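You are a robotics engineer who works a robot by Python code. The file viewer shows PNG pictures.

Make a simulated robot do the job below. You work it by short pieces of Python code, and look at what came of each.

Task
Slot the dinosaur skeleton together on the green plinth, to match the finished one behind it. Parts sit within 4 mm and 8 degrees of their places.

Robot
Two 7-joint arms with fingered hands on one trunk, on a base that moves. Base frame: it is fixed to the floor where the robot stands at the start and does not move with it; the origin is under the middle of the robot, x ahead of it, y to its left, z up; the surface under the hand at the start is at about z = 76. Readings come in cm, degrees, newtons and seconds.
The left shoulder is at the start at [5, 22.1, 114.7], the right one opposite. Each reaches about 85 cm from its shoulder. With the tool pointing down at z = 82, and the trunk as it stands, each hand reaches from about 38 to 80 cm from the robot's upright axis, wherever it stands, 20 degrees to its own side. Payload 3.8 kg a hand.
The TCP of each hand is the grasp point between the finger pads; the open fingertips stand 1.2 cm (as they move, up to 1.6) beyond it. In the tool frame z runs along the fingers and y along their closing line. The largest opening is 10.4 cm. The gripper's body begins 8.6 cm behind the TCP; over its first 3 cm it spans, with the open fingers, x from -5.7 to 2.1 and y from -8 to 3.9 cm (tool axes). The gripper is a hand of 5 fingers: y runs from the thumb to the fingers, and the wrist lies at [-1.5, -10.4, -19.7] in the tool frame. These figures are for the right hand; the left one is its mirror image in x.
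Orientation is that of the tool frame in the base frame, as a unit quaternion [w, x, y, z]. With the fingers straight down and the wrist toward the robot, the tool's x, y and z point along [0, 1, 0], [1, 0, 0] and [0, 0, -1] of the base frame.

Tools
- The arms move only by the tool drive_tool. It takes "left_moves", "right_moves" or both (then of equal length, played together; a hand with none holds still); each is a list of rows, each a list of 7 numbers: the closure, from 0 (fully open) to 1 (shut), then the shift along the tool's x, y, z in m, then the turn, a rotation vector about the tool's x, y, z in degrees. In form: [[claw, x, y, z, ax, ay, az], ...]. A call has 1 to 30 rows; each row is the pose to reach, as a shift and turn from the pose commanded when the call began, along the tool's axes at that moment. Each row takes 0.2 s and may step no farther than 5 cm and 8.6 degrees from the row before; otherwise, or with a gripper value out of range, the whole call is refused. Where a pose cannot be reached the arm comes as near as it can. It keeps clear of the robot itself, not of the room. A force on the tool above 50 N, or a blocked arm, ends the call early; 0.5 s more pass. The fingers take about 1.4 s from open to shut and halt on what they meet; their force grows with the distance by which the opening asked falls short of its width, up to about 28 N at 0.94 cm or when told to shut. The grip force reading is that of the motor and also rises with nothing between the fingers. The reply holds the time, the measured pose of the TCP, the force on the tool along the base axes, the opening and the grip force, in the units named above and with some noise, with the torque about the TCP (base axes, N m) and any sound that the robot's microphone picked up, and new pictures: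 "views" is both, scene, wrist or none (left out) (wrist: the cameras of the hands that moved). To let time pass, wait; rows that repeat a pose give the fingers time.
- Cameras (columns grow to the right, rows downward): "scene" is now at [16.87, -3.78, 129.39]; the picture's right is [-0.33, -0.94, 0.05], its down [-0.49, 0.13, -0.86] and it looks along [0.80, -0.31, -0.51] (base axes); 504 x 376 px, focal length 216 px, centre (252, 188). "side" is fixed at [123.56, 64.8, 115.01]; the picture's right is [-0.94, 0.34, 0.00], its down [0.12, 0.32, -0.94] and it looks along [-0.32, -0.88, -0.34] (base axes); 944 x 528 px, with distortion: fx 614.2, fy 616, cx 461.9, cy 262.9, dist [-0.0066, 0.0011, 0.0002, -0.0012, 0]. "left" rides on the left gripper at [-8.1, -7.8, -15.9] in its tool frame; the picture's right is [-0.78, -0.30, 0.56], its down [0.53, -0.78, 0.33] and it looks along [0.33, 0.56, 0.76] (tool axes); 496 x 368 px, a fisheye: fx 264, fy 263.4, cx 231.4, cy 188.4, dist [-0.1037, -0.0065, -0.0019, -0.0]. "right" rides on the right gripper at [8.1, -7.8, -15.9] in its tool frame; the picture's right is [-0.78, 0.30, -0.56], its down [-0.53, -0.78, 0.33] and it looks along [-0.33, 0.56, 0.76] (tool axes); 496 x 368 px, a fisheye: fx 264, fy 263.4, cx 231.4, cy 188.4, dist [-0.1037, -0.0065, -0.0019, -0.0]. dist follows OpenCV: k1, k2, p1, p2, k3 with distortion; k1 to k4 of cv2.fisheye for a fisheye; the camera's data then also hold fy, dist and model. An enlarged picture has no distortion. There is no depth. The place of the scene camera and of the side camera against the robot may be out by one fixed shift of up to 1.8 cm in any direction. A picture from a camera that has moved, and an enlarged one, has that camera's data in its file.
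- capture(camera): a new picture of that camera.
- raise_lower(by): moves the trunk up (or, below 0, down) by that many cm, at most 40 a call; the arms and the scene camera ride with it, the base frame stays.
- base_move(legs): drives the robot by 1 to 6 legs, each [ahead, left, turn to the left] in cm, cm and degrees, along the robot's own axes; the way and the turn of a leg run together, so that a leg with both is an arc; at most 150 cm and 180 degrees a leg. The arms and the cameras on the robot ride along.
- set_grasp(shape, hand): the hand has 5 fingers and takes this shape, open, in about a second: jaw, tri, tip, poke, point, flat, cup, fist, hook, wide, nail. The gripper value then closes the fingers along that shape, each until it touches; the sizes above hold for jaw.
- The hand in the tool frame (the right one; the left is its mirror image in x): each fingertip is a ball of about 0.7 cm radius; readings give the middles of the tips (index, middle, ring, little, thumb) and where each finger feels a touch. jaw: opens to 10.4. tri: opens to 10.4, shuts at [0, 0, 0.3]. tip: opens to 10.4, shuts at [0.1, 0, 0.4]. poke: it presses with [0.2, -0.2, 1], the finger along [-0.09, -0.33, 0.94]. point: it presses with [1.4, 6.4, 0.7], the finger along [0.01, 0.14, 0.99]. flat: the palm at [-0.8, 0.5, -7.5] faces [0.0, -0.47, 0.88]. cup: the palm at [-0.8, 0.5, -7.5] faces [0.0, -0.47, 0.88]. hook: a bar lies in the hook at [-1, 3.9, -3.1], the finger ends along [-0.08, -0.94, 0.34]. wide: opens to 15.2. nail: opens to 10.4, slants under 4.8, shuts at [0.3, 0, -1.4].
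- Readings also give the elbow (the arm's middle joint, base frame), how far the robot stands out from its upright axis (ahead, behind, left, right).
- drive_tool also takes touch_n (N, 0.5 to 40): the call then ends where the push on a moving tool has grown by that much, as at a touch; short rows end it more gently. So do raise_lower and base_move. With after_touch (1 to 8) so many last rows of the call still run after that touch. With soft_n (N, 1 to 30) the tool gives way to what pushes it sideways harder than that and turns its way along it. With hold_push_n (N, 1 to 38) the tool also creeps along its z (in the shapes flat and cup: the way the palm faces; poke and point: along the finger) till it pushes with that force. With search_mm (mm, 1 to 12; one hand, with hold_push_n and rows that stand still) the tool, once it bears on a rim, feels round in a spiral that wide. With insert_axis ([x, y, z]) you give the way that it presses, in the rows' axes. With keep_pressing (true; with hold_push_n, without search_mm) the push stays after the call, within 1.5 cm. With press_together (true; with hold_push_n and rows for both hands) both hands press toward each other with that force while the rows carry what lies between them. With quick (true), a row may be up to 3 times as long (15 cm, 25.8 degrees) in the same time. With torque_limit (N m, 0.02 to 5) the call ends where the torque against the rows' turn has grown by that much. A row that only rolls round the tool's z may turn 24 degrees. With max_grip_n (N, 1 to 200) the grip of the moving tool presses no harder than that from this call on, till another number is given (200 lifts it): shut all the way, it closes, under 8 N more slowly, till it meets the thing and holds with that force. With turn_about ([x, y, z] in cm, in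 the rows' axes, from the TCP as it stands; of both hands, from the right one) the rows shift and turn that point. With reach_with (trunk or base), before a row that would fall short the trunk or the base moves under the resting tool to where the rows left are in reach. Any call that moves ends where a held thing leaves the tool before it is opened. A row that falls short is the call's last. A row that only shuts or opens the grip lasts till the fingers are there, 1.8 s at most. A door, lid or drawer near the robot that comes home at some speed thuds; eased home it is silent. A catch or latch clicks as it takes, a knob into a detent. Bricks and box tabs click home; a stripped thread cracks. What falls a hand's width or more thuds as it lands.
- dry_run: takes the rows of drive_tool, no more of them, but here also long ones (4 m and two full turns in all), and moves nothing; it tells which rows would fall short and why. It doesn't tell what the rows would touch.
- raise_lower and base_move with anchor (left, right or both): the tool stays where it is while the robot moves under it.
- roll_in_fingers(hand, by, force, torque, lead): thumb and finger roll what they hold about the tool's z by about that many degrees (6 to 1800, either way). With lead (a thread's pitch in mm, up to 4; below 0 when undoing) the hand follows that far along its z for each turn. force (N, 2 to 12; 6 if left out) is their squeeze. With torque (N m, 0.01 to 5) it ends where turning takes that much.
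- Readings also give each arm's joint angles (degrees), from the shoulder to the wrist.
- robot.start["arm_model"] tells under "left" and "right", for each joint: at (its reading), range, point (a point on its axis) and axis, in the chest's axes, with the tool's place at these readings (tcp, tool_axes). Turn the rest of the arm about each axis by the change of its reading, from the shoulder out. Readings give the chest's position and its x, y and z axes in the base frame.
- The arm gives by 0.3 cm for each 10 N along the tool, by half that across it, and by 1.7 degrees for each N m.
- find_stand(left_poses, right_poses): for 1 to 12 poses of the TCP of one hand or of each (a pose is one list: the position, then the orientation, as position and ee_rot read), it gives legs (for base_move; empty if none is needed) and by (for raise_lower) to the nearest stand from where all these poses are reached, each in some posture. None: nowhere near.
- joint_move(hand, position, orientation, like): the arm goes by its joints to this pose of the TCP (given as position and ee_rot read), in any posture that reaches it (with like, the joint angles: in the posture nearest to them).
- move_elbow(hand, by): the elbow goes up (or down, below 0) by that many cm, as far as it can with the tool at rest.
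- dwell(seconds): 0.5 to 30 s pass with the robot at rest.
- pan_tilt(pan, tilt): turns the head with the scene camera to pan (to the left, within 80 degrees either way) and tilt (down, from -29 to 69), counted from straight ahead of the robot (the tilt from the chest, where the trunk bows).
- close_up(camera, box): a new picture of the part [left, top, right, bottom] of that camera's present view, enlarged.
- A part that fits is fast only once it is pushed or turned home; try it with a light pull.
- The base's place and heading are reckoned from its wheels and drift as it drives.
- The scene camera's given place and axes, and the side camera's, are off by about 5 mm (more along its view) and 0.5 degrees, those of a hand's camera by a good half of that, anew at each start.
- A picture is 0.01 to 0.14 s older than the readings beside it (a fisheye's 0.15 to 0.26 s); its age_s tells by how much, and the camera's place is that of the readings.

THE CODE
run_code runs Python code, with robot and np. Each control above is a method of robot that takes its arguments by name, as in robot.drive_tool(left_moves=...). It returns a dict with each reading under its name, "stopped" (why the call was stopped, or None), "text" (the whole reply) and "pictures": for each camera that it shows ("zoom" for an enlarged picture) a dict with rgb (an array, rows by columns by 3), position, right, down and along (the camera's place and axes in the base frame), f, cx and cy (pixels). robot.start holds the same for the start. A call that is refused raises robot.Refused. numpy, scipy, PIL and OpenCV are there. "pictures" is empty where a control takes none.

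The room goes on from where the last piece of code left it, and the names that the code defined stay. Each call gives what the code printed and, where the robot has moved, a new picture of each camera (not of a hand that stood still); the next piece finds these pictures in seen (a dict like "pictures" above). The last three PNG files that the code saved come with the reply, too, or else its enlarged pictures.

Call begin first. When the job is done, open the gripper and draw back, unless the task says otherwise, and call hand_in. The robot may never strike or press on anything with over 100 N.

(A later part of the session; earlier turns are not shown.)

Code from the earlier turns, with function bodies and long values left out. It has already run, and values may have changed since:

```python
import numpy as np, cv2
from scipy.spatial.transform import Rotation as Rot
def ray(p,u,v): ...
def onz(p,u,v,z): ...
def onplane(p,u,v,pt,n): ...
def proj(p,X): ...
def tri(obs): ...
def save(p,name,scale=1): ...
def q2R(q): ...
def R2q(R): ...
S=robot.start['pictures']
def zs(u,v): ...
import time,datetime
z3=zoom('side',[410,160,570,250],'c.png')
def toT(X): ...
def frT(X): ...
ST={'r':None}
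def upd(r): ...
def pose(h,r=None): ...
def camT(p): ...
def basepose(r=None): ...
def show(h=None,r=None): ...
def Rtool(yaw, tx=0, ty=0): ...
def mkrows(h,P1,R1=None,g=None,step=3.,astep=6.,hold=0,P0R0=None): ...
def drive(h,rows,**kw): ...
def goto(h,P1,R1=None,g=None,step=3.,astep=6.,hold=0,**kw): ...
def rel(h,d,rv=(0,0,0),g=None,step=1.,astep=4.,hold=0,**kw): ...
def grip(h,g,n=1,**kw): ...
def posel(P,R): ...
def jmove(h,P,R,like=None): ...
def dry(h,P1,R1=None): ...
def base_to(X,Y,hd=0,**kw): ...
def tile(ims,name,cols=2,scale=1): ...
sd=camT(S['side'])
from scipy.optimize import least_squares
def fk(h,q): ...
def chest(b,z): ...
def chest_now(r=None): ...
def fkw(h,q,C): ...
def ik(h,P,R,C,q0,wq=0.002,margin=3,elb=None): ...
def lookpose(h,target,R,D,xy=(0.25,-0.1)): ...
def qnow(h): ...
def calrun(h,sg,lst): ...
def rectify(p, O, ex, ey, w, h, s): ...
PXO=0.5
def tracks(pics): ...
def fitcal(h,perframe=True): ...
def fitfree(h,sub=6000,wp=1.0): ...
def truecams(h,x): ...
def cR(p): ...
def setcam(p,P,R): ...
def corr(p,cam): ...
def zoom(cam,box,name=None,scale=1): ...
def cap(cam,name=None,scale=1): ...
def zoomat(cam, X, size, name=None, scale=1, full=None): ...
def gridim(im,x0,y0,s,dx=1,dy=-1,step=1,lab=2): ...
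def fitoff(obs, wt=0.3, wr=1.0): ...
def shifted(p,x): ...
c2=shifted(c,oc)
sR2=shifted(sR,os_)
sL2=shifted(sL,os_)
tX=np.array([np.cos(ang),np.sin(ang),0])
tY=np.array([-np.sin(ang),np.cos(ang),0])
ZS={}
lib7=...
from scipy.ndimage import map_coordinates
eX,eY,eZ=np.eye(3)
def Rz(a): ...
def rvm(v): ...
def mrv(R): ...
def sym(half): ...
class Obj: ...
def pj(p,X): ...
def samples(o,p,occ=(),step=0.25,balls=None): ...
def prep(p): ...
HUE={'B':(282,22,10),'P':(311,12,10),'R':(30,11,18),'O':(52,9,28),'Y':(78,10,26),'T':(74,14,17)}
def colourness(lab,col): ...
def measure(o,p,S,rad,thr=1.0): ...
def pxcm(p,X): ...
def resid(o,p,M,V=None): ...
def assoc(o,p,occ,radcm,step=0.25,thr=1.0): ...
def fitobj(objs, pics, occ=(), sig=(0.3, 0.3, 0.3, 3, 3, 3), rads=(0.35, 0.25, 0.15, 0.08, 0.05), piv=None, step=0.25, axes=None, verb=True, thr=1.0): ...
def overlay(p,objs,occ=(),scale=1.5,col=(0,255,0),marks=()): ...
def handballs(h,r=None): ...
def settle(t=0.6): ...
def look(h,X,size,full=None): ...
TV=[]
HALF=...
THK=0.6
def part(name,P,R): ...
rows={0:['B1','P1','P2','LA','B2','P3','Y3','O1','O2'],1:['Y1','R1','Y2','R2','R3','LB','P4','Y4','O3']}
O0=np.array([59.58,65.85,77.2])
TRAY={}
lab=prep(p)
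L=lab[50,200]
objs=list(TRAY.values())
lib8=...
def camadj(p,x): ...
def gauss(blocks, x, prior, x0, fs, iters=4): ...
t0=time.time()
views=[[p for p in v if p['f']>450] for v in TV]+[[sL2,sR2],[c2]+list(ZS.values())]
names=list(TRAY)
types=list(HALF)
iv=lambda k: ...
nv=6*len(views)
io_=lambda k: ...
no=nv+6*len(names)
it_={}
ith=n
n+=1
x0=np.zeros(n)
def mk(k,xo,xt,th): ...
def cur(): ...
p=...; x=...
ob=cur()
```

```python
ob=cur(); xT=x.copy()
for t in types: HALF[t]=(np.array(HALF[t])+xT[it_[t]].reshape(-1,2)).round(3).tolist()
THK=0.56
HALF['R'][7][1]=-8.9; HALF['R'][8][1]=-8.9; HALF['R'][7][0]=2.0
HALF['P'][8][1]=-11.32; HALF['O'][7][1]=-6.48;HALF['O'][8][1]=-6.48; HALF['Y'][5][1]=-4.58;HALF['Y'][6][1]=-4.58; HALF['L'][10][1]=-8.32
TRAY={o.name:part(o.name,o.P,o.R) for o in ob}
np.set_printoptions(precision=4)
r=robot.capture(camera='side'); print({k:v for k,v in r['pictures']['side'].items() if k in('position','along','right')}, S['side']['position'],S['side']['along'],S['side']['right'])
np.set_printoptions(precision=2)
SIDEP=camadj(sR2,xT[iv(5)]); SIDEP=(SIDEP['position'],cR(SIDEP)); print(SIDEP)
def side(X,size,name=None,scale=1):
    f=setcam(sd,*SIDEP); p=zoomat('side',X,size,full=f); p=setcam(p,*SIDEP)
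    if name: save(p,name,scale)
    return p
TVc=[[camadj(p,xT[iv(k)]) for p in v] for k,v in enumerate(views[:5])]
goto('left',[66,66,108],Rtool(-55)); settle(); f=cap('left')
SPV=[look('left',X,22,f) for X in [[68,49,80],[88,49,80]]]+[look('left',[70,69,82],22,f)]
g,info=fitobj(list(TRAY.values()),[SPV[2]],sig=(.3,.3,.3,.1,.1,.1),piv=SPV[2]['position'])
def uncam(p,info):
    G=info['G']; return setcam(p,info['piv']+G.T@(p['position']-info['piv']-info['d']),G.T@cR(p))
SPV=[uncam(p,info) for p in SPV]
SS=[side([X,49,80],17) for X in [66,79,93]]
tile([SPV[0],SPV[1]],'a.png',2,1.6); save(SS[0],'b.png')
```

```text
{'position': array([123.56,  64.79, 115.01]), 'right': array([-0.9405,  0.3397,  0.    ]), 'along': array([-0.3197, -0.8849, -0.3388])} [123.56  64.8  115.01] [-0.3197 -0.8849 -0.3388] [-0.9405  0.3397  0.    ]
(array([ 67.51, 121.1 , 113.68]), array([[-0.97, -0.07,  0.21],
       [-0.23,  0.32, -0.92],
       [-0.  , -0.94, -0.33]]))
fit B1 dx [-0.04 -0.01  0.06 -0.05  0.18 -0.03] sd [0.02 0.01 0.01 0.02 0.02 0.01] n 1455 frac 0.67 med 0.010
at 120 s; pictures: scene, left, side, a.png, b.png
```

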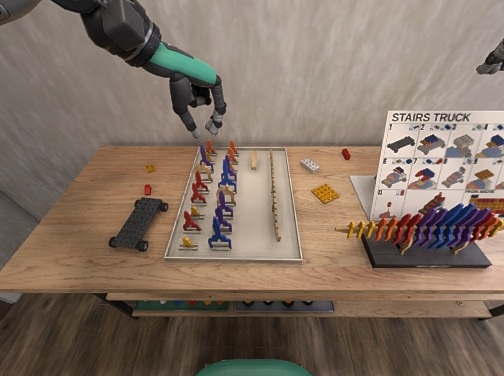

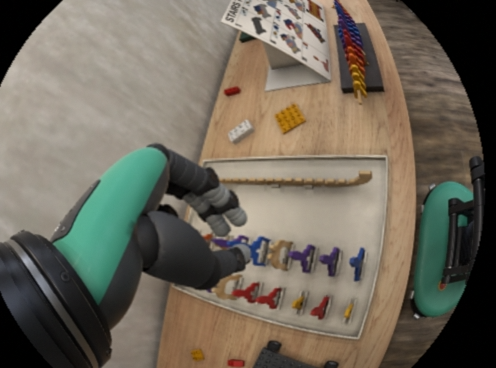

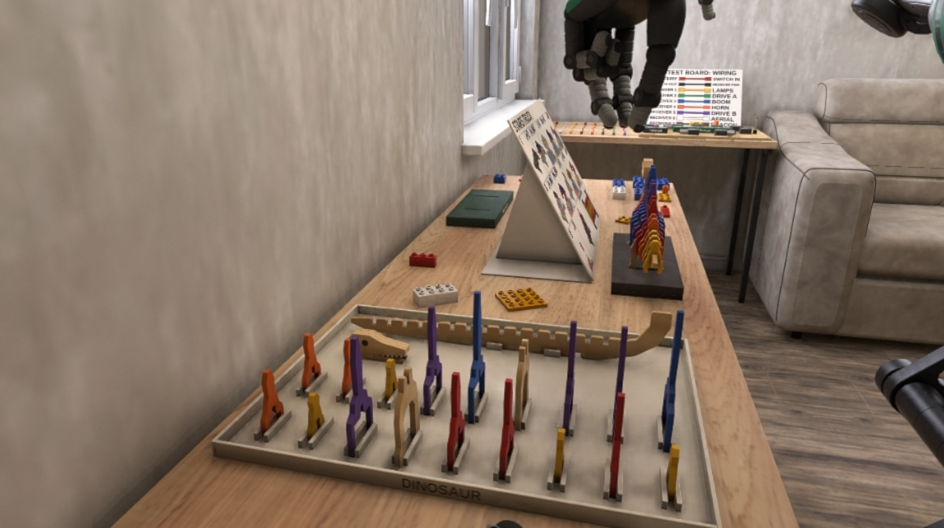

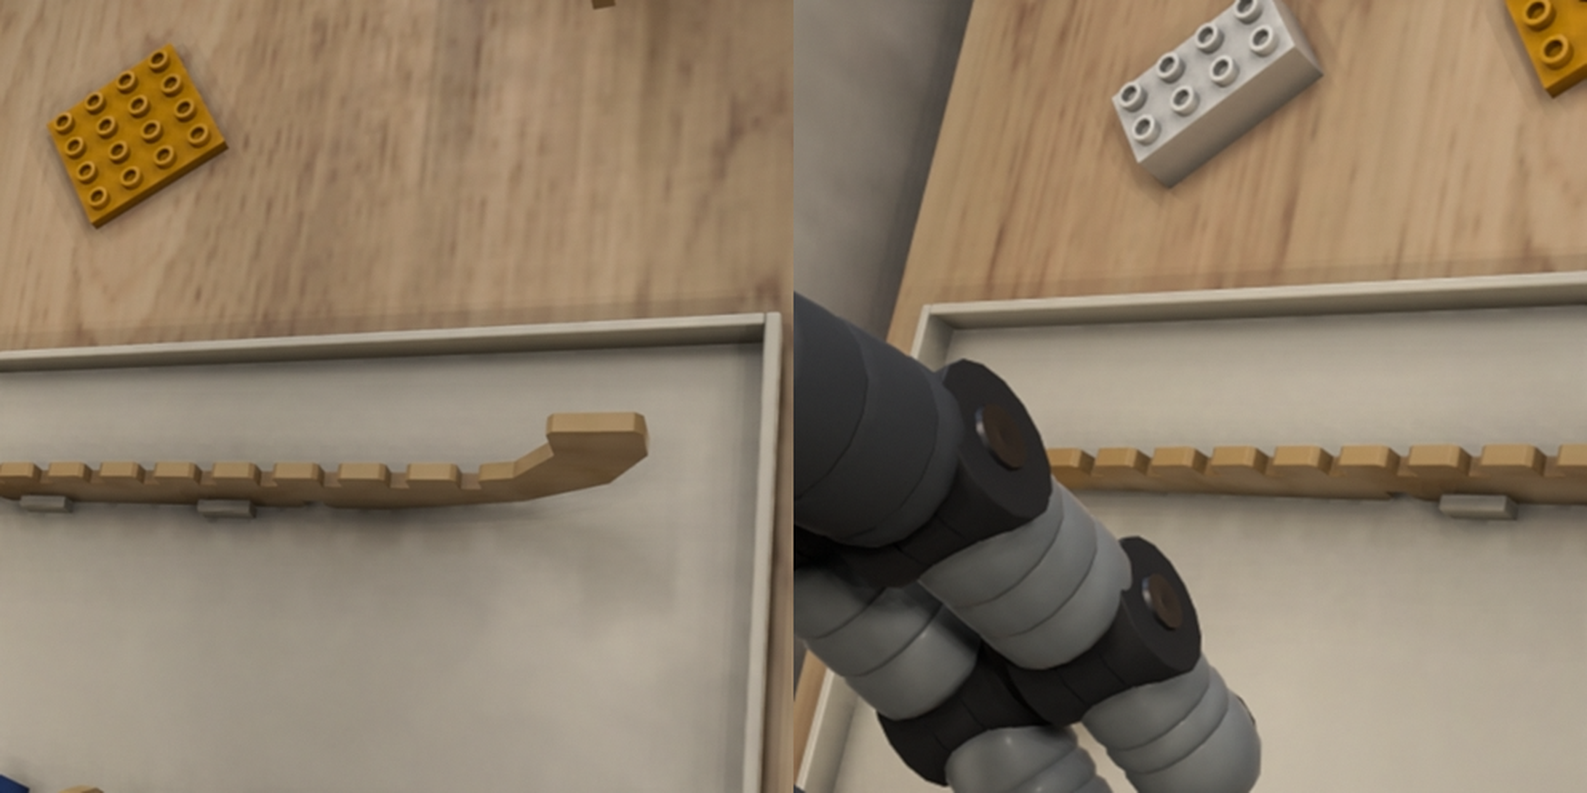

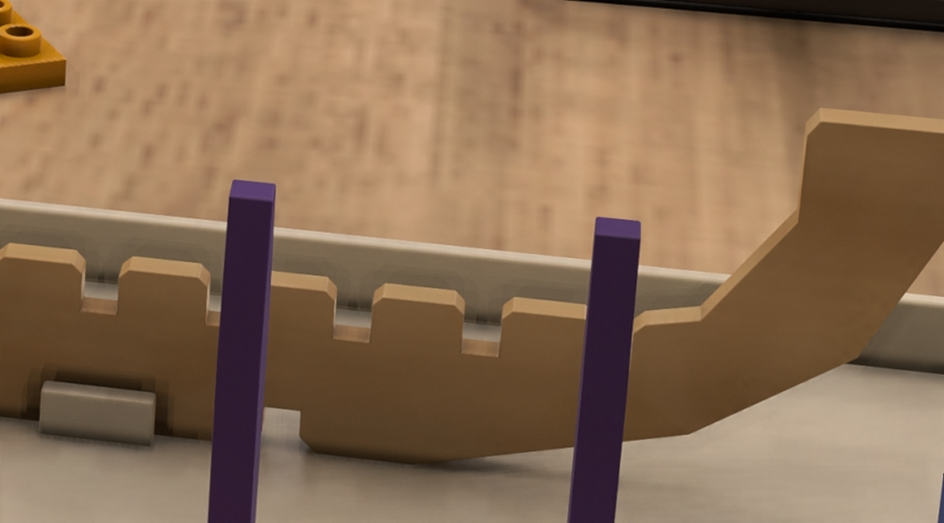

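```python
X1,e=tri([(SPV[0],554/1.6,429/1.6),(SS[0],818,122)]); print(X1,e)
ang=np.radians(-1.53); tX=np.array([np.cos(ang),np.sin(ang),0]); tY=np.array([-np.sin(ang),np.cos(ang),0])
SS=[side([X,49,80],18) for X in [65,79,93]]
# local a = along +tX from the neck corner
O=X1.copy(); O[2]=77.2
ims=[]
for p,a0 in zip(SS,[-3,11,24]):
    im,m,H=rectify(p,O+tX*a0+eZ*7.5,tX,-eZ,16,8,90); ims.append(gridim(im if a0<0 else im[270:],a0,7.5 if a0<0 else 4.5,90,1,-1,1,1))
save(np.vstack(ims),'a.png')
```

```text
[60.66 51.44 84.23] [0.03, 0.03]
at 120 s; pictures: a.png
```

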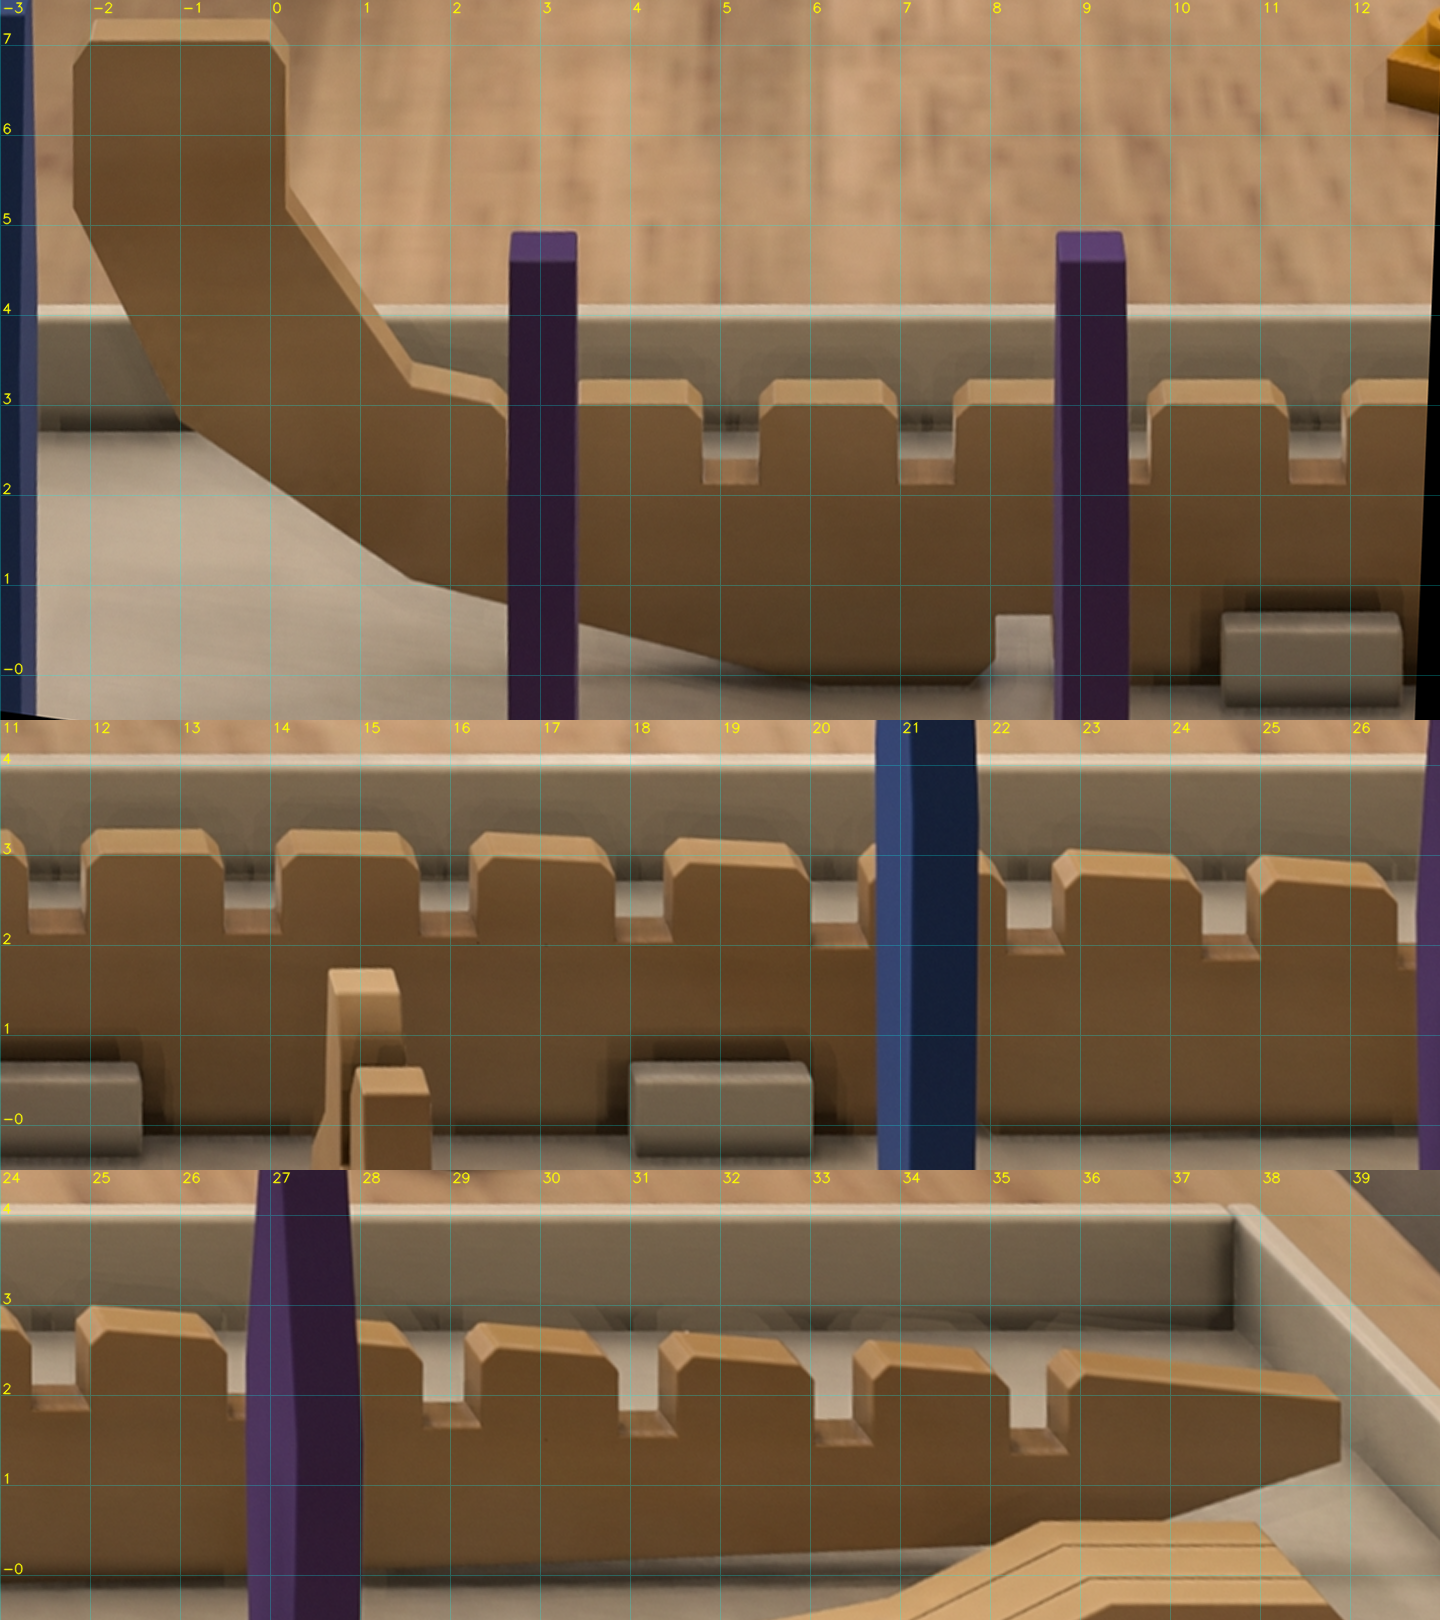

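```python
NOTCH=5.12+2.173*(np.arange(16)-1)
def topz(a): return np.interp(a,[0,13.5,15,24.7,38.9],[3.11,3.11,3.09,2.8,2.16])
def spinepoly():
    P=[(-2.0,7.14),(0.0,7.14),(0.17,6.87),(0.17,5.29),(1.56,3.33)]
    for a in NOTCH:
        w=0.325;c=0.18; zb=topz(a)-0.88
        P+=[(a-w-c,topz(a-w-c)),(a-w,topz(a-w)-c),(a-w,zb),(a+w,zb),(a+w,topz(a+w)-c),(a+w+c,topz(a+w+c))]
    P+=[(38.88,2.04),(38.88,1.38),(36.3,0.5),(28,0.16),(23.5,0.0)]
    for a in [21.42,8.38]:
        P+=[(a+0.55,0),(a+0.325,0.23),(a+0.325,0.77),(a-0.325,0.77),(a-0.325,0.23),(a-0.55,0)]
    P+=[(5.9,0.0),(1.56,1.17),(-1.0,2.9),(-2.19,5.29),(-2.19,6.87)]
    return np.array(P)
# spine local y = +a ; local x = y cross z
Rs=np.stack([np.cross(tX,eZ),tX,eZ],1)
SPN=Obj('S',spinepoly(),THK,O-0.28*tY-0.1*eZ,Rs,'T')
pics=SS+[SPV[0],SPV[1],TVc[2][0]]
SPN,info=fitobj(SPN,pics,occ=list(TRAY.values()),sig=(.3,.3,.3,1,.5,.5),rads=(0.2,0.12,0.07,0.05)); print(SPN.P,mrv(SPN.R))
sLc=setcam(sL2,*SIDEP)
E,e=tri([(TVc[2][1],(1163-744)/1.5,138/1.5),(sLc,764/1.6,262/1.6)]); print(E,e)
sk=side(E-[1.5,0,0],12)
O2=E.copy(); O2[2]=77.2; ims=[]
for p in [TVc[2][1],sk]:
    im,m,H=rectify(p,O2-tX*7+eZ*5,tX,-eZ,11,6,70); ims.append(gridim(im,-7,5,70,1,-1,1,1))
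tile(ims,'a.png',2)
save(overlay(TVc[2][0],[SPN],scale=2)[:350],'b.png')
```

```text
fit S dx [-0.02  0.13  0.08 -0.09  0.02  0.04] sd [0.   0.01 0.01 0.08 0.01 0.02] n 1557 frac 0.68 med 0.014
[60.64 51.28 77.18] [ -0.08  -0.05 -91.49]
[94.64 57.57 79.53] [0.0, 0.0]
at 120 s; pictures: a.png, b.png
```

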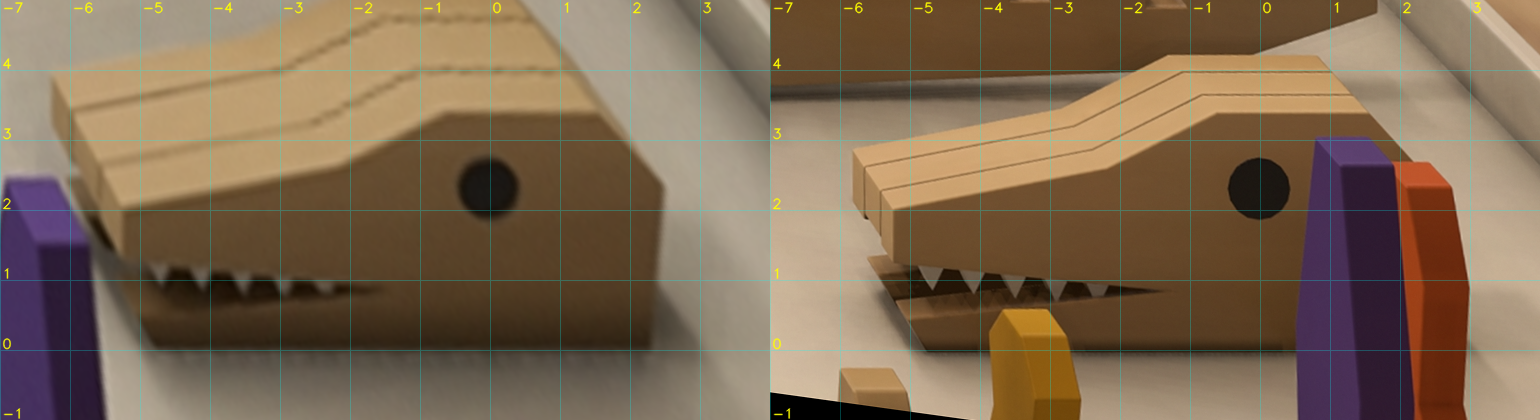

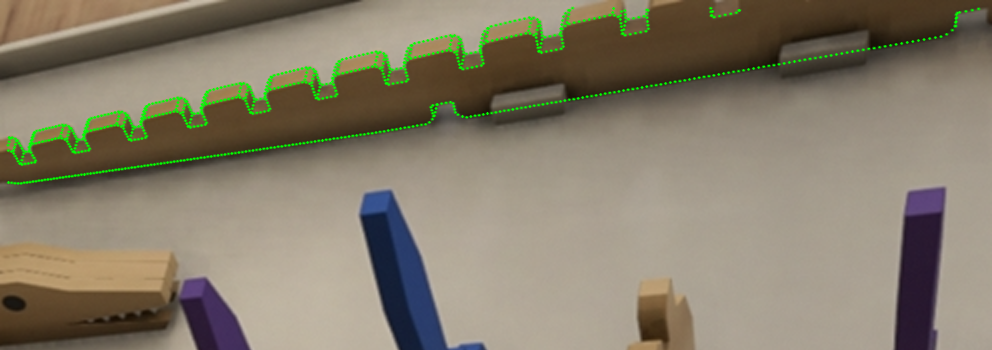

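```python
SKP=np.array([(-5.25,2.03),(-2.15,2.62),(-0.62,3.4),(1.55,3.4),(2.47,2.3),(2.27,0),(-4.77,0),(-5.1,0.45),(-1.3,0.85),(-5.25,1.27)])
for t in [1.5,1.6,1.7,1.8]:
    K,info=fitobj(Obj('K',SKP,t,O2-tY*t/2,Rs,'T'),[TVc[2][1],sk,TVc[0][1],TVc[1][1]],occ=list(TRAY.values()),sig=(.2,.2,.2,1,1,1),rads=(0.15,0.1,0.06,0.05))
FV=[]
for P,R in [([52,12,104],Rtool(0,-10,0)),([56,-8,104],Rtool(35,-5,0)),([56,28,107],Rtool(-10,0,0))]:
    q,e=ik('right',np.array(P),R,chest_now(),qnow('right')); print(e,q.round(0))
    if e>0.3: continue
    goto('right',P,R); settle(); f=cap('right'); v=[]
    for X in [[62,28,85],[62,14,85],[62,-2,87]]:
        u,vv=proj(f,X)[0]
        if 40<u<300 and 40<vv<330: v.append(look('right',X,20,f))
    FV.append(v); show('right')
tile([p for v in FV for p in v],'a.png',4,0.7)
```

```text
fit K dx [ 0.04 -0.04 -0.04  0.1  -0.32  0.41] sd [0.01 0.01 0.01 0.14 0.1  0.12] n 405 frac 0.57 med 0.011
fit K dx [ 0.03 -0.02 -0.03  0.14 -0.23  0.2 ] sd [0.01 0.01 0.01 0.13 0.1  0.09] n 434 frac 0.79 med 0.006
fit K dx [ 0.05 -0.03 -0.05  0.35 -0.2   0.16] sd [0.01 0.01 0.01 0.15 0.11 0.11] n 439 frac 0.66 med 0.016
fit K dx [ 0.04 -0.03 -0.04  0.22 -0.19  0.23] sd [0.01 0.01 0.01 0.15 0.1  0.12] n 343 frac 0.58 med 0.008
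0.0008758716028605106 [-38.  47.  71. 134.  77. -75.   2.]
right P [ 52.06  12.07 103.95] y [ 0.99 -0.    0.17] z [ 0.17 -0.01 -0.99] F [ 0.42 -0.08 -0.6 ] gap 10.38 gf 0.1 q [-32.6, 46.0, 68.6, 134.3, 74.7, -79.1, 2.1] elb [ 11.7   12.4  103.02]
base [17.88 57.23 -0.1 ] chest [ 18.16  57.42 118.4 ] trunk [-25.4, 20.2] t 122.3 stopped None
0.004601018490064167 [-32.  85.  54.  57. 118. -87. -70.]
right P [ 56.06  -8.14 103.8 ] y [0.82 0.57 0.09] z [ 0.07  0.06 -1.  ] F [ 1.28 -0.47 -1.  ] gap 10.38 gf 0.2 q [-21.4, 84.9, 45.3, 56.4, 116.4, -88.1, -69.4] elb [ 23.94   6.09 116.51]
base [17.88 57.23 -0.1 ] chest [ 18.11  57.38 118.4 ] trunk [-25.4, 20.2] t 124.7 stopped None
0.401743194573219 [-14.  85.  42. 141.  73. -87.  56.]
at 125 s; pictures: scene, right, side, a.png
```

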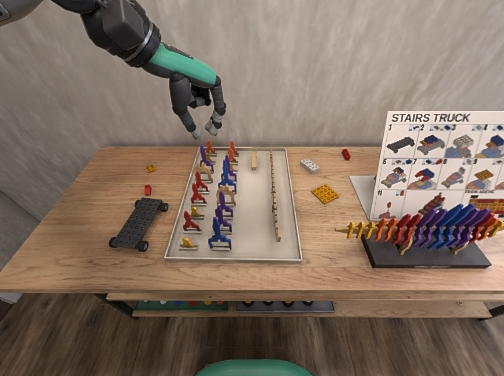

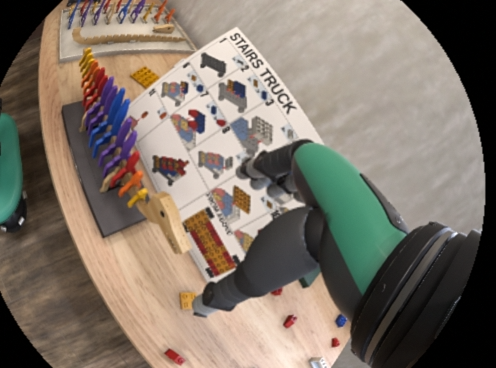

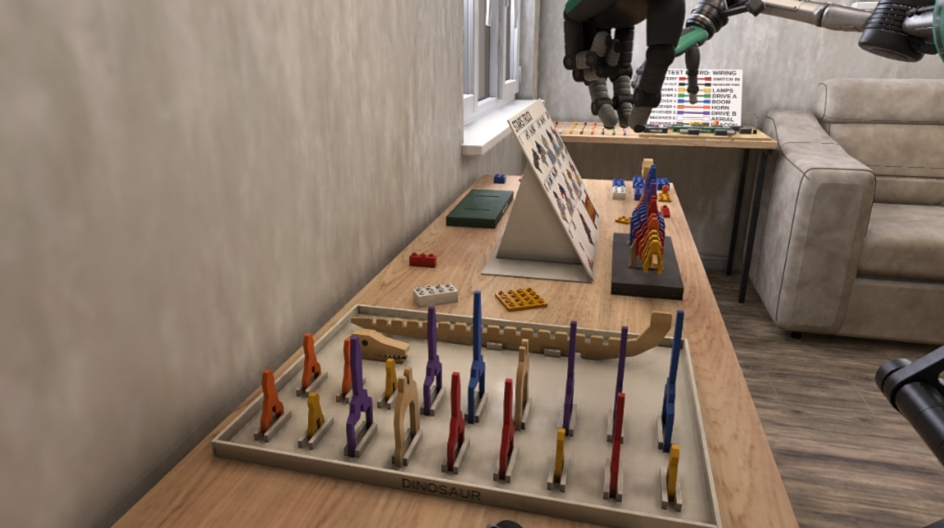

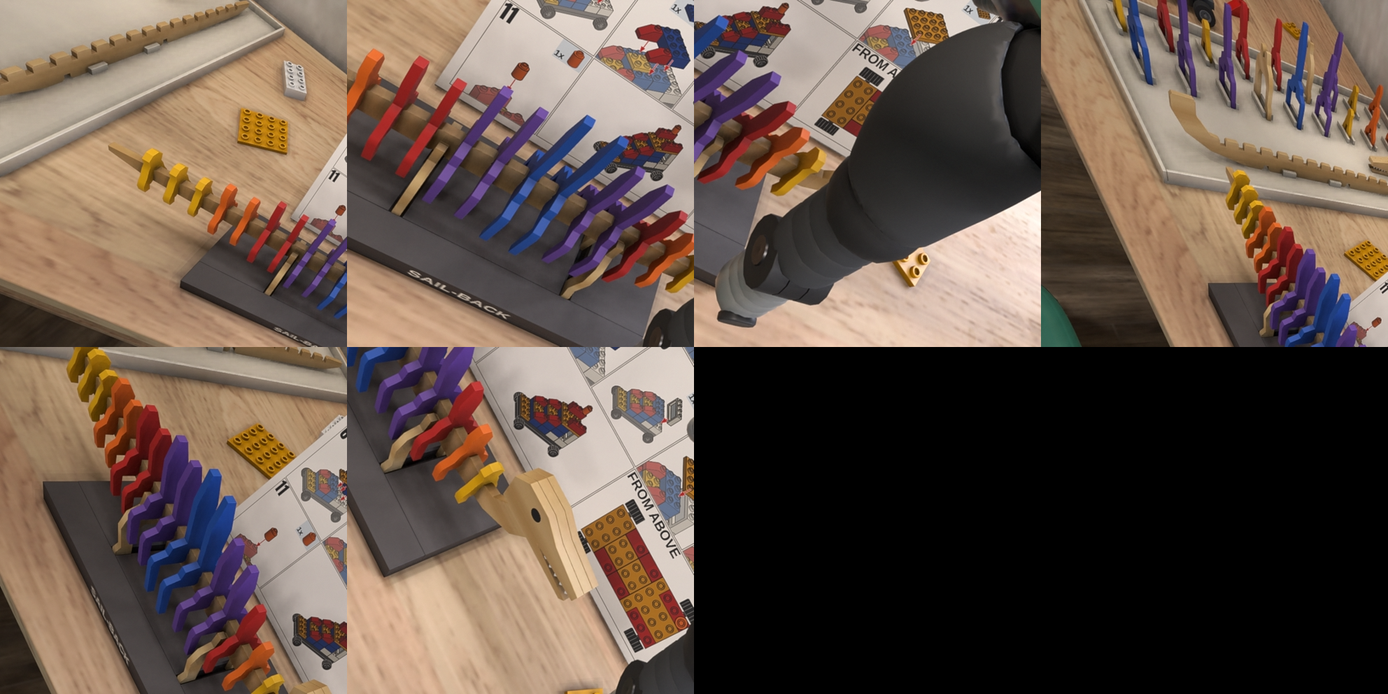

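```python
SKULL,info=fitobj(Obj('K',SKP,1.6,O2-tY*0.8,Rs,'T'),[TVc[2][1],sk,TVc[0][1],TVc[1][1]],occ=list(TRAY.values()),sig=(.2,.2,.2,1,1,1),rads=(0.15,0.1,0.06,0.05))
ORDER='YORPPBBPPRROOYYY'; LEGA=[8.38,21.42]
def ribpose(sp,i):
    k=ORDER[i]; return sp.w([0,NOTCH[i],topz(NOTCH[i])-0.88-HALF[k][-1][1]]), sp.R@Rz(90)
def assembly(sp):
    L=[sp]+[part(ORDER[i]+'_%d'%i,*ribpose(sp,i)) for i in range(16)]
    return L+[part('L_%d'%i,sp.w([0,a,2.1]),sp.R@Rz(90)) for i,a in enumerate(LEGA)]
b6,e=tri([(FV[0][1],(587-347)/0.7,120/0.7),(FV[1][1],213/0.7,(472-347)/0.7)]); print(b6,e)
sp=SPN.copy(np.zeros(3),Rz(-1.3)); sp.P=b6-ribpose(sp,6)[0]
A=assembly(sp); FVc=[]
for v in FV:
    g,info=fitobj(A,v,sig=(.5,.5,.5,1,1,2),piv=b6,rads=(0.5,0.35,0.25,0.15,0.08,0.05),step=0.35); print(g[0].P,mrv(g[0].R))
    if not FVc: A=g; FVc.append(v)
    else: FVc.append([uncam(p,info) for p in v])
pics=[p for v in FVc for p in v]; sp=A[0]
for o in A:
    g,info=fitobj(o,pics,occ=A,sig=(.2,.2,.2,2,2,2),rads=(0.15,0.08,0.05),verb=False); print(o.name,sp.l(g.P)-sp.l(o.P),info['x'][3:],round(info['frac'],2))
E2=onplane(FVc[1][2],(536-347)/0.7,(515-347)/0.7,sp.w([-0.8,0,0]),sp.R[:,0]); print(sp.l(E2))
K2,info=fitobj(Obj('K',SKP,1.6,sp.w([0,sp.l(E2)[1],sp.l(E2)[2]-2.33]),sp.R,'T'),pics,occ=A,sig=(.05,.3,.3,1,1,1),rads=(0.25,0.15,0.08,0.05)); print('skull',sp.l(K2.P),mrv(sp.R.T@K2.R))
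for uv,p in [((181/0.7,284/0.7),FVc[0][0]),((44/0.7,(482-347)/0.7),FVc[1][1])]: print(p['position'])
c1,e=tri([(FVc[0][0],181/0.7,283/0.7),(FVc[1][1],44/0.7,(481-347)/0.7)]); print('plinth corner',c1,sp.l(c1),e)
tile([overlay(FVc[0][1],A+[K2]),overlay(FVc[1][2],A+[K2])],'a.png',2)
```

```text
fit K dx [ 0.03 -0.02 -0.03  0.14 -0.23  0.2 ] sd [0.01 0.01 0.01 0.13 0.1  0.09] n 434 frac 0.79 med 0.006
[59.59 14.87 94.09] [0.04, 0.04]
fit S dx [-0.17 -0.1   0.3   0.    0.12  0.55] sd [0.01 0.   0.   0.02 0.04 0.01] n 2317 frac 0.71 med 0.012
[59.19 -1.21 83.58] [ 0.    0.12 -0.75]
fit S dx [ 0.08 -0.26  0.02 -0.08 -0.08  0.05] sd [0.   0.   0.01 0.02 0.02 0.01] n 2484 frac 0.78 med 0.014
[59.29 -1.48 83.63] [-0.08  0.04 -0.7 ]
S [ 0.    0.   -0.02] [0.   0.09 0.01] 0.47
Y_0 [-0.  0.  0.] [-0.01  0.1  -0.82] 0.87
O_1 [-0.01  0.01  0.01] [-0.02 -0.05 -0.24] 0.87
R_2 [-0.   -0.    0.01] [ 0.02 -0.02 -0.12] 0.83
P_3 [-0. -0. -0.] [ 0.04 -0.03 -0.01] 0.94
P_4 [ 0.01 -0.01 -0.01] [0.05 0.04 0.03] 0.96
B_5 [ 0.   -0.   -0.01] [0.02 0.02 0.13] 0.91
B_6 [0.   0.   0.01] [-0.05  0.02  0.32] 0.82
P_7 [0.   0.01 0.01] [-0.18  0.1   0.41] 0.74
P_8 [-0.   -0.    0.01] [-0.06  0.03  0.39] 0.75
R_9 [0.   0.01 0.01] [ 0.    0.01 -0.09] 0.7
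R_10 [0.01 0.01 0.  ] [-0.01  0.02 -0.3 ] 0.72
O_11 [-0.01 -0.    0.03] [ 0.01 -0.11 -0.04] 0.8
O_12 [-0.01 -0.    0.03] [ 0.03 -0.11  0.6 ] 0.87
Y_13 [-0.01 -0.01  0.03] [-0.08 -0.08  0.59] 0.76
Y_14 [-0.02 -0.02  0.03] [ 0.17 -0.22  0.59] 0.73
Y_15 [-0.02 -0.02  0.04] [ 0.02 -0.14  0.53] 0.75
L_0 [-0.02  0.   -0.  ] [ 0.01 -0.22  0.19] 0.54
L_1 [-0.01 -0.01 -0.03] [-0.01 -0.3  -0.61] 0.49
[-0.8  -1.35  8.1 ]
fit K dx [-0.03  0.06  0.06  1.24 -0.07  0.75] sd [0.02 0.01 0.04 0.37 0.2  0.2 ] n 168 frac 0.88 med 0.006
skull [-0.03 -1.29  5.82] [ 1.24 -0.06  0.75]
[ 41.3   20.36 118.16]
[ 43.68  -6.62 118.9 ]
plinth corner [54.05 27.47 78.79] [-5.51 28.61 -4.81] [0.15, 0.15]
at 125 s; pictures: a.png
```

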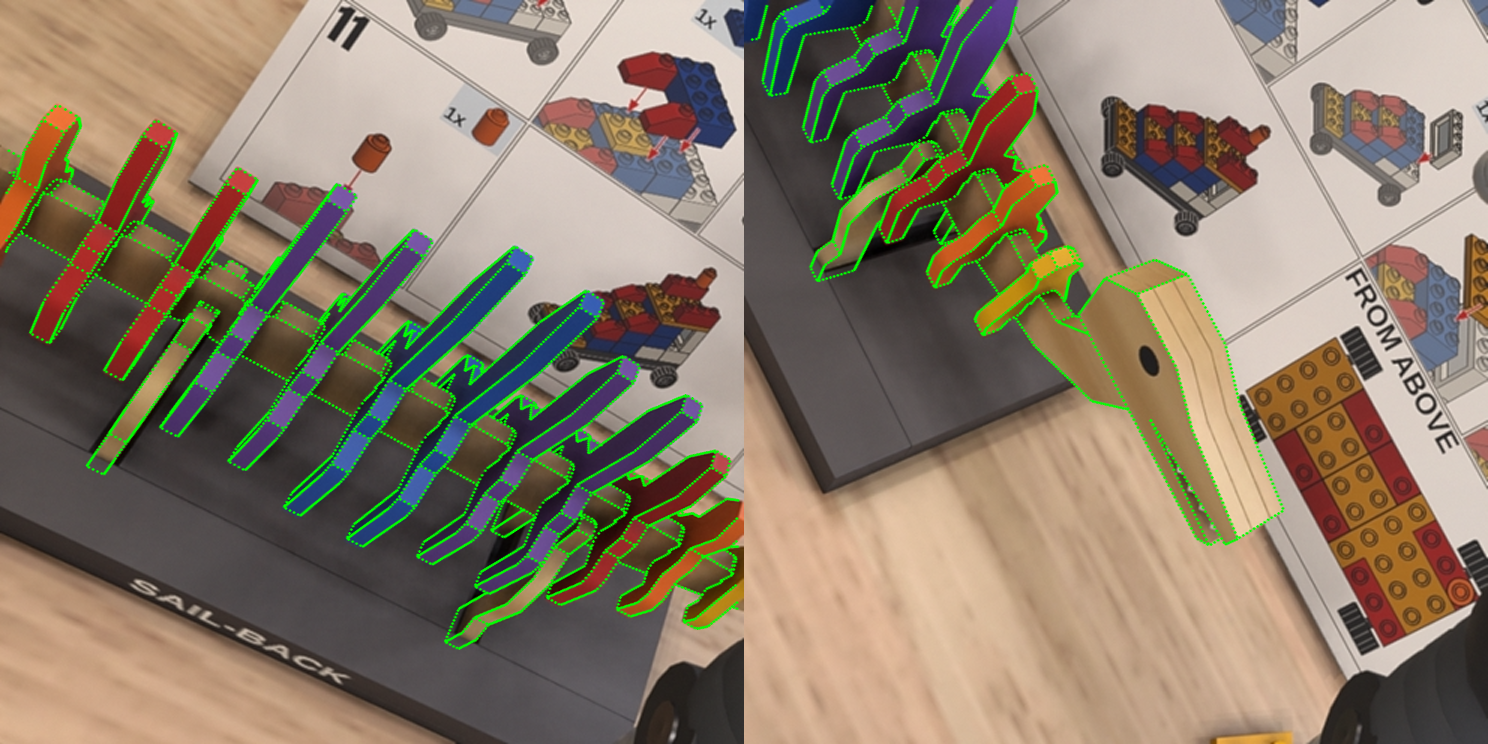

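```python
sdW=setcam(sd,*SIDEP); z3W=setcam(z3,*SIDEP)
for zt in [76.6]:
    for n,uv in [('edge near',(781,500)),('edge far',(673,184)),('back near',(115,525))]: print(n,onz(sdW,*uv,zt))
    for n,uv,z in [('green bl',(214,384),zt),('green fl',(499,399),zt),('bl top',(214,329),78.8),('fl top',(499,346),78.8),('fr top',(608,180),78.8),('br top',(366,169),78.8),('slot1',(323,281),78.8),('slot1',(468,288),78.8),('slot2',(390,205),78.8),('slot2',(527,212),78.8),('tab back',(0,490),zt),('tab back corner',(433,85),zt)]:
        print(n,onz(z3W,*uv,z))
print('dark corner by side',proj(sdW,c1))
goto('right',[62,-14,114],Rtool(25)); settle(); show('right')
a=look('right',[86,-18,92],40); b=look('right',[100,-40,85],40)
tile([a,b],'a.png',2,1.6)
```

```text
edge near [50.4  72.52 76.6 ]
edge far [ 47.84 -61.94  76.6 ]
back near [104.77  87.93  76.6 ]
green bl [100.6   -5.08  76.6 ]
green fl [89.72 -5.4  76.6 ]
bl top [100.53  -4.9   78.8 ]
fl top [89.65 -4.82 78.8 ]
fr top [ 89.87 -33.26  78.8 ]
br top [100.8  -33.17  78.8 ]
slot1 [ 98.16 -12.91  78.8 ]
slot1 [ 92.36 -13.04  78.8 ]
slot2 [ 98.29 -26.43  78.8 ]
slot2 [ 92.31 -26.39  78.8 ]
tab back [104.45   9.38  76.6 ]
tab back corner [103.76 -63.72  76.6 ]
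dark corner by side [[684.67 286.96]]
right P [ 59.91 -11.92 110.84] y [0.88 0.48 0.03] z [ 0.02  0.01 -1.  ] F [ 0.25 -0.19  0.5 ] gap 10.38 gf 0.0 q [-52.3, 116.4, 42.5, 11.1, 149.6, -94.5, -80.2] elb [ 35.74   9.98 123.72]
base [17.88 57.23 -0.1 ] chest [ 18.25  57.37 118.19] trunk [-25.4, 20.2] t 126.5 stopped None
at 127 s; pictures: scene, right, side, a.png
```

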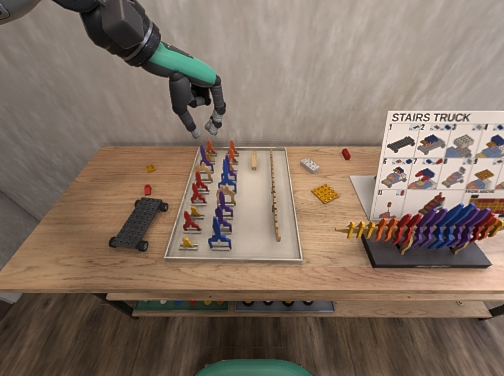

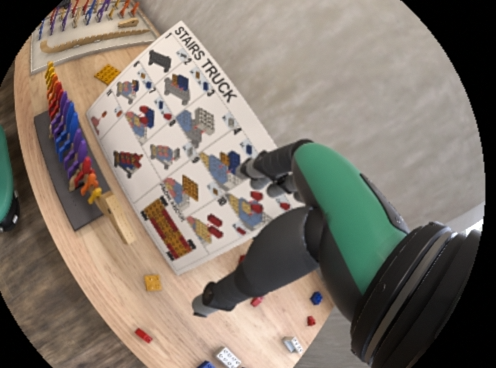

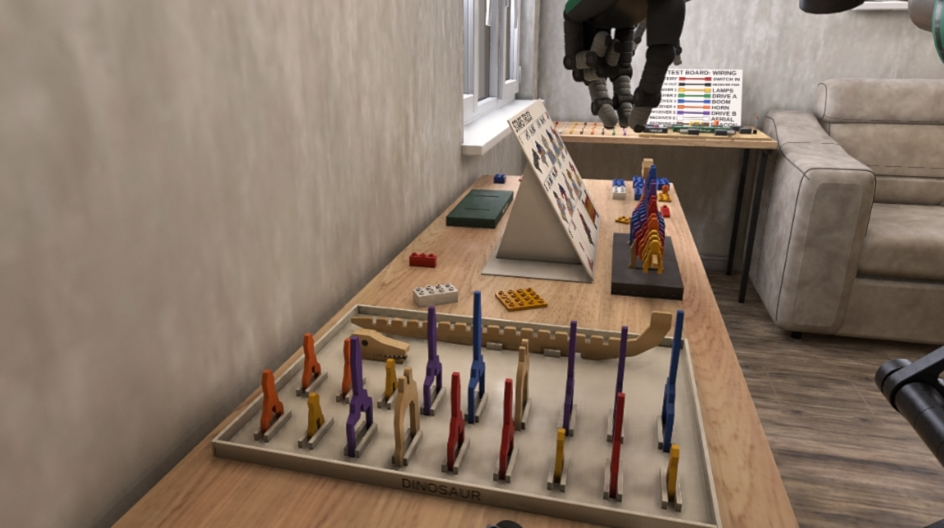

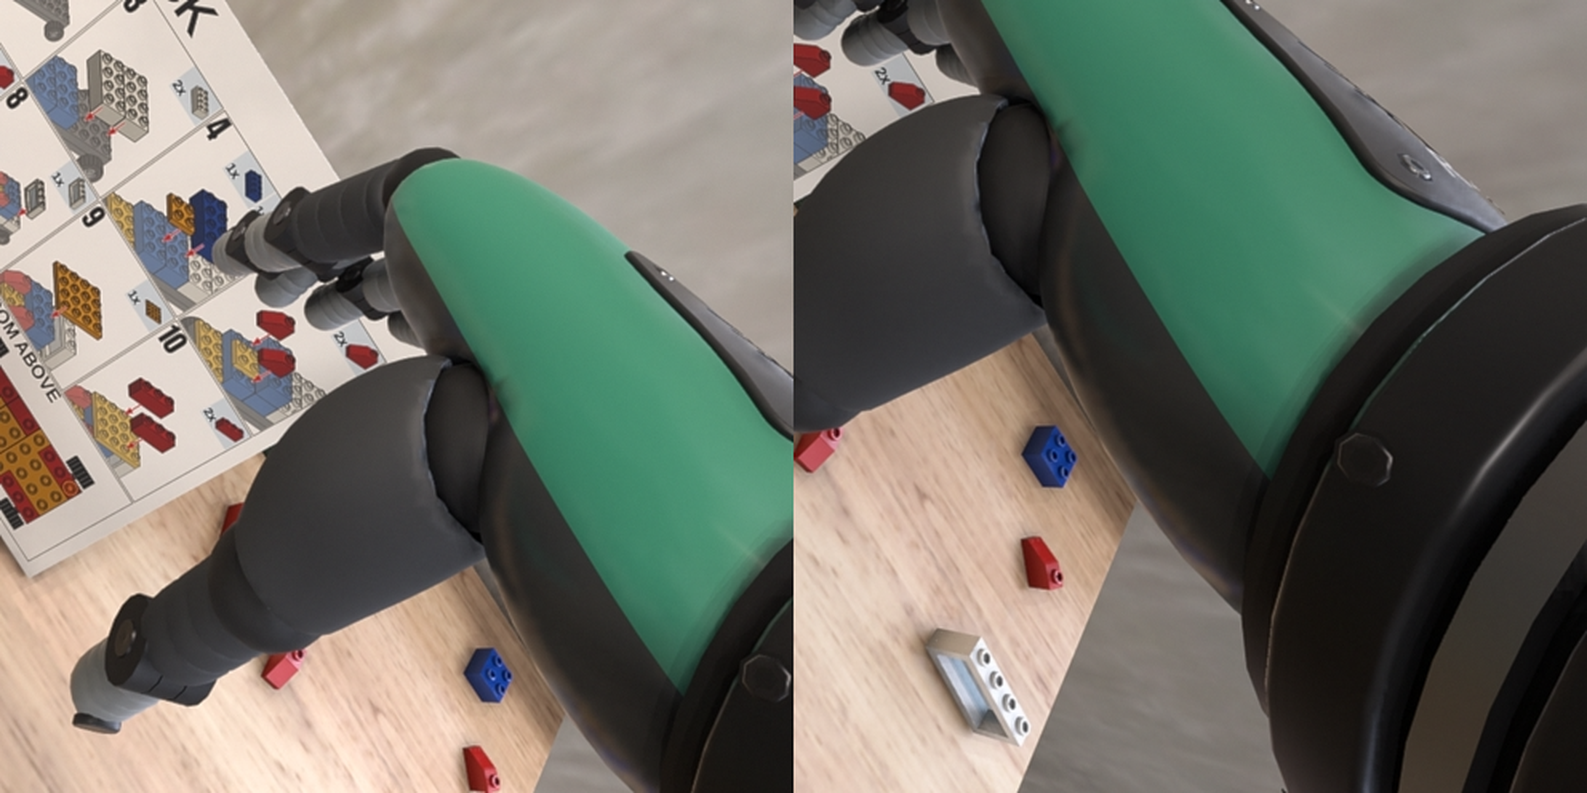

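```python
lib9=r'''
FR={'off':np.zeros(3),'th':-33.6}
def RTm(): return Rz(FR['th'])
def toT(X): return np.array(X,float)@RTm()
def frT(X): return np.array(X,float)@RTm().T
def toW(X): return toT(X)+FR['off']
def frW(X): return frT(np.array(X,float)-FR['off'])
def reframe(yaw,piv,d):
    # things modelled at X are seen at piv+Rz(yaw)(X-piv)+d : shift the frame so that they are seen at X
    G=Rz(yaw); FR['off']=np.array(piv,float)+G.T@(FR['off']-piv-np.array(d,float)); FR['th']+=yaw
def pose(h,r=None):
    r=r or ST['r']; q=np.array(r[h+'_ee_rot'],float); q/=np.linalg.norm(q)
    return toW(r[h+'_position']), RTm().T@q2R(q)
def camT(p):
    q=dict(p); q['position']=toW(p['position'])
    for k in ['right','down','along']: q[k]=toT(p[k])
    return q
def basepose(r=None):
    r=r or ST['r']; b=r['robot x, y, heading']; P=toW([b[0],b[1],0]); return np.array([P[0],P[1],b[2]-FR['th']])
def chest_now(r=None):
    r=r or ST['r']; return toW(r['chest position']), toT(r['chest axes']).T
def posel(P,R): return list(map(float,frW(P)))+R2q(RTm()@R)
def jmove(h,P,R,like=None):
    kw={} if like is None else {'like':list(map(float,like))}
    r=upd(robot.joint_move(hand=h,position=list(map(float,frW(P))),orientation=R2q(RTm()@R),**kw))
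    if r['stopped']: print('STOP',r['stopped'])
    return r
def show(h=None,r=None):
    r=r or ST['r']
    for hh in ([h] if h else ['left','right']):
        P,R=pose(hh,r)
        print(hh,'P',P,'y',R[:,1],'z',R[:,2],'F',toT(r[hh+'_contact_force']).round(1),'gap',r[hh+'_finger_gap'],'gf',r[hh+'_finger_force'],'q',np.round(r[hh+'_joint angles']).astype(int),'elb',toW(r[hh+'_elbow']).round(0))
    print('base',basepose(r),'chest z',r['chest position'][2],'t',r['time_s'],'stopped',r['stopped'],*[l for l in r['text'].split('\n') if 'sound' in l or 'heard' in l])
SCOFF=np.array([-0.32,0.77,-1.18,-0.05,0.16,-0.14])
def scenez(box):
    p=zoom('scene',box); G=Rz(basepose()[2]); return camadj(p,np.r_[G@SCOFF[:3],G@SCOFF[3:]])
ZT=76.6
sift=cv2.SIFT_create(contrastThreshold=0.008)
def tablefeat(p,z=None):
    O=np.array([106,125,ZT if z is None else z]); s=8
    im,m,H=rectify(p,O,-eY,-eX,195,58,s)
    kp,de=sift.detectAndCompute(cv2.cvtColor(im,cv2.COLOR_RGB2GRAY),cv2.erode(m,np.ones((11,11),np.uint8)))
    if de is None: return np.zeros((0,2)),np.zeros((0,128),np.float32)
    uv=np.array([k.pt for k in kp]); return np.c_[O[0]-uv[:,1]/s,O[1]-uv[:,0]/s],de
def scenefeats():
    F=[tablefeat(scenez(b)) for b in ([0,100,252,288],[126,100,378,288],[252,100,504,288])]
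    return np.vstack([f[0] for f in F]),np.vstack([f[1] for f in F])
def localize(maps,verb=True):
    X,de=scenefeats(); A=[];B=[]
    for Xm,dm in maps:
        D=np.linalg.norm(X[:,None]-Xm[None],axis=2)<5
        for ms in cv2.BFMatcher().knnMatch(de,dm,k=1,mask=D.astype(np.uint8)):
            if ms and ms[0].distance<220: A.append(Xm[ms[0].trainIdx]);B.append(X[ms[0].queryIdx])
    A=np.array(A,np.float32);B=np.array(B,np.float32)
    M,inl=cv2.estimateAffinePartial2D(A,B,method=cv2.RANSAC,ransacReprojThreshold=0.25,maxIters=5000)
    i=inl.ravel()>0; a=A[i]-A[i].mean(0); b=B[i]-B[i].mean(0)
    yaw=np.degrees(np.arctan2((a[:,0]*b[:,1]-a[:,1]*b[:,0]).sum(),(a*b).sum())); piv=np.r_[A[i].mean(0),0]; d=np.r_[B[i].mean(0)-A[i].mean(0),0]
    ok=i.sum()>=25 and abs(yaw)<4
    if ok: reframe(yaw,piv,d)
    if verb: print('loc n',i.sum(),'/',len(A),'yaw %.2f'%yaw,'d',d[:2],'at',piv[:2].round(0),'scale %.4f'%np.hypot(*M[0,:2]),'base',basepose(),'' if ok else 'FAILED')
    return ok
def park(h,z=115):
    b=basepose(); s=1 if h=='left' else -1; G=Rz(b[2])
    return goto(h,np.array([b[0],b[1],0])+G@[38,s*33,z],G@Rtool(-s*35))
'''
open('lib9.py','w').write(lib9); exec(lib9)
import pickle
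def savestate(): pickle.dump({k:globals()[k] for k in STATEV if k in globals()},open('state.pkl','wb'))
STATEV=['HALF','FR','SIDEP','MAPS','SKP','NOTCH']
park('right'); goto('left',[58,88,116],Rtool(-40)); park('left'); settle(); show()
MAPS={'tray':scenefeats()}; print(len(MAPS['tray'][0]))
base_to(20,25); localize([MAPS['tray']]); MAPS['mid']=scenefeats()
base_to(20,-5); localize([MAPS['tray'],MAPS['mid']]); MAPS['mid2']=scenefeats()
base_to(20,-30); localize([MAPS['mid'],MAPS['mid2']]); MAPS['pl']=scenefeats(); show()
```

```text
left P [ 55.89  90.32 115.12] y [ 0.82 -0.57  0.  ] z [ 0.  0. -1.] F [-0.1  0.3 -0.3] gap 1.18 gf 0.2 q [106  96 -67 121 110 -81  -5] elb [ 22. 109. 119.]
right P [ 55.99  24.23 115.06] y [ 0.82  0.57 -0.  ] z [-0. -0. -1.] F [ 0.1  0.1 -1.1] gap 10.38 gf 0.1 q [ -2  83  45 120 105 -88  -3] elb [ 24.   6. 116.]
base [17.88 57.23 -0.1 ] chest z 118.07 t 133.8 stopped None
13028

Python died in this piece (out of memory, or a crash in a library). The names are as they were before it; the robot is as its last call left it.
at 137 s; pictures: scene, right, left, side, 254_zoom.png, 255_zoom.png, 256_zoom.png
```

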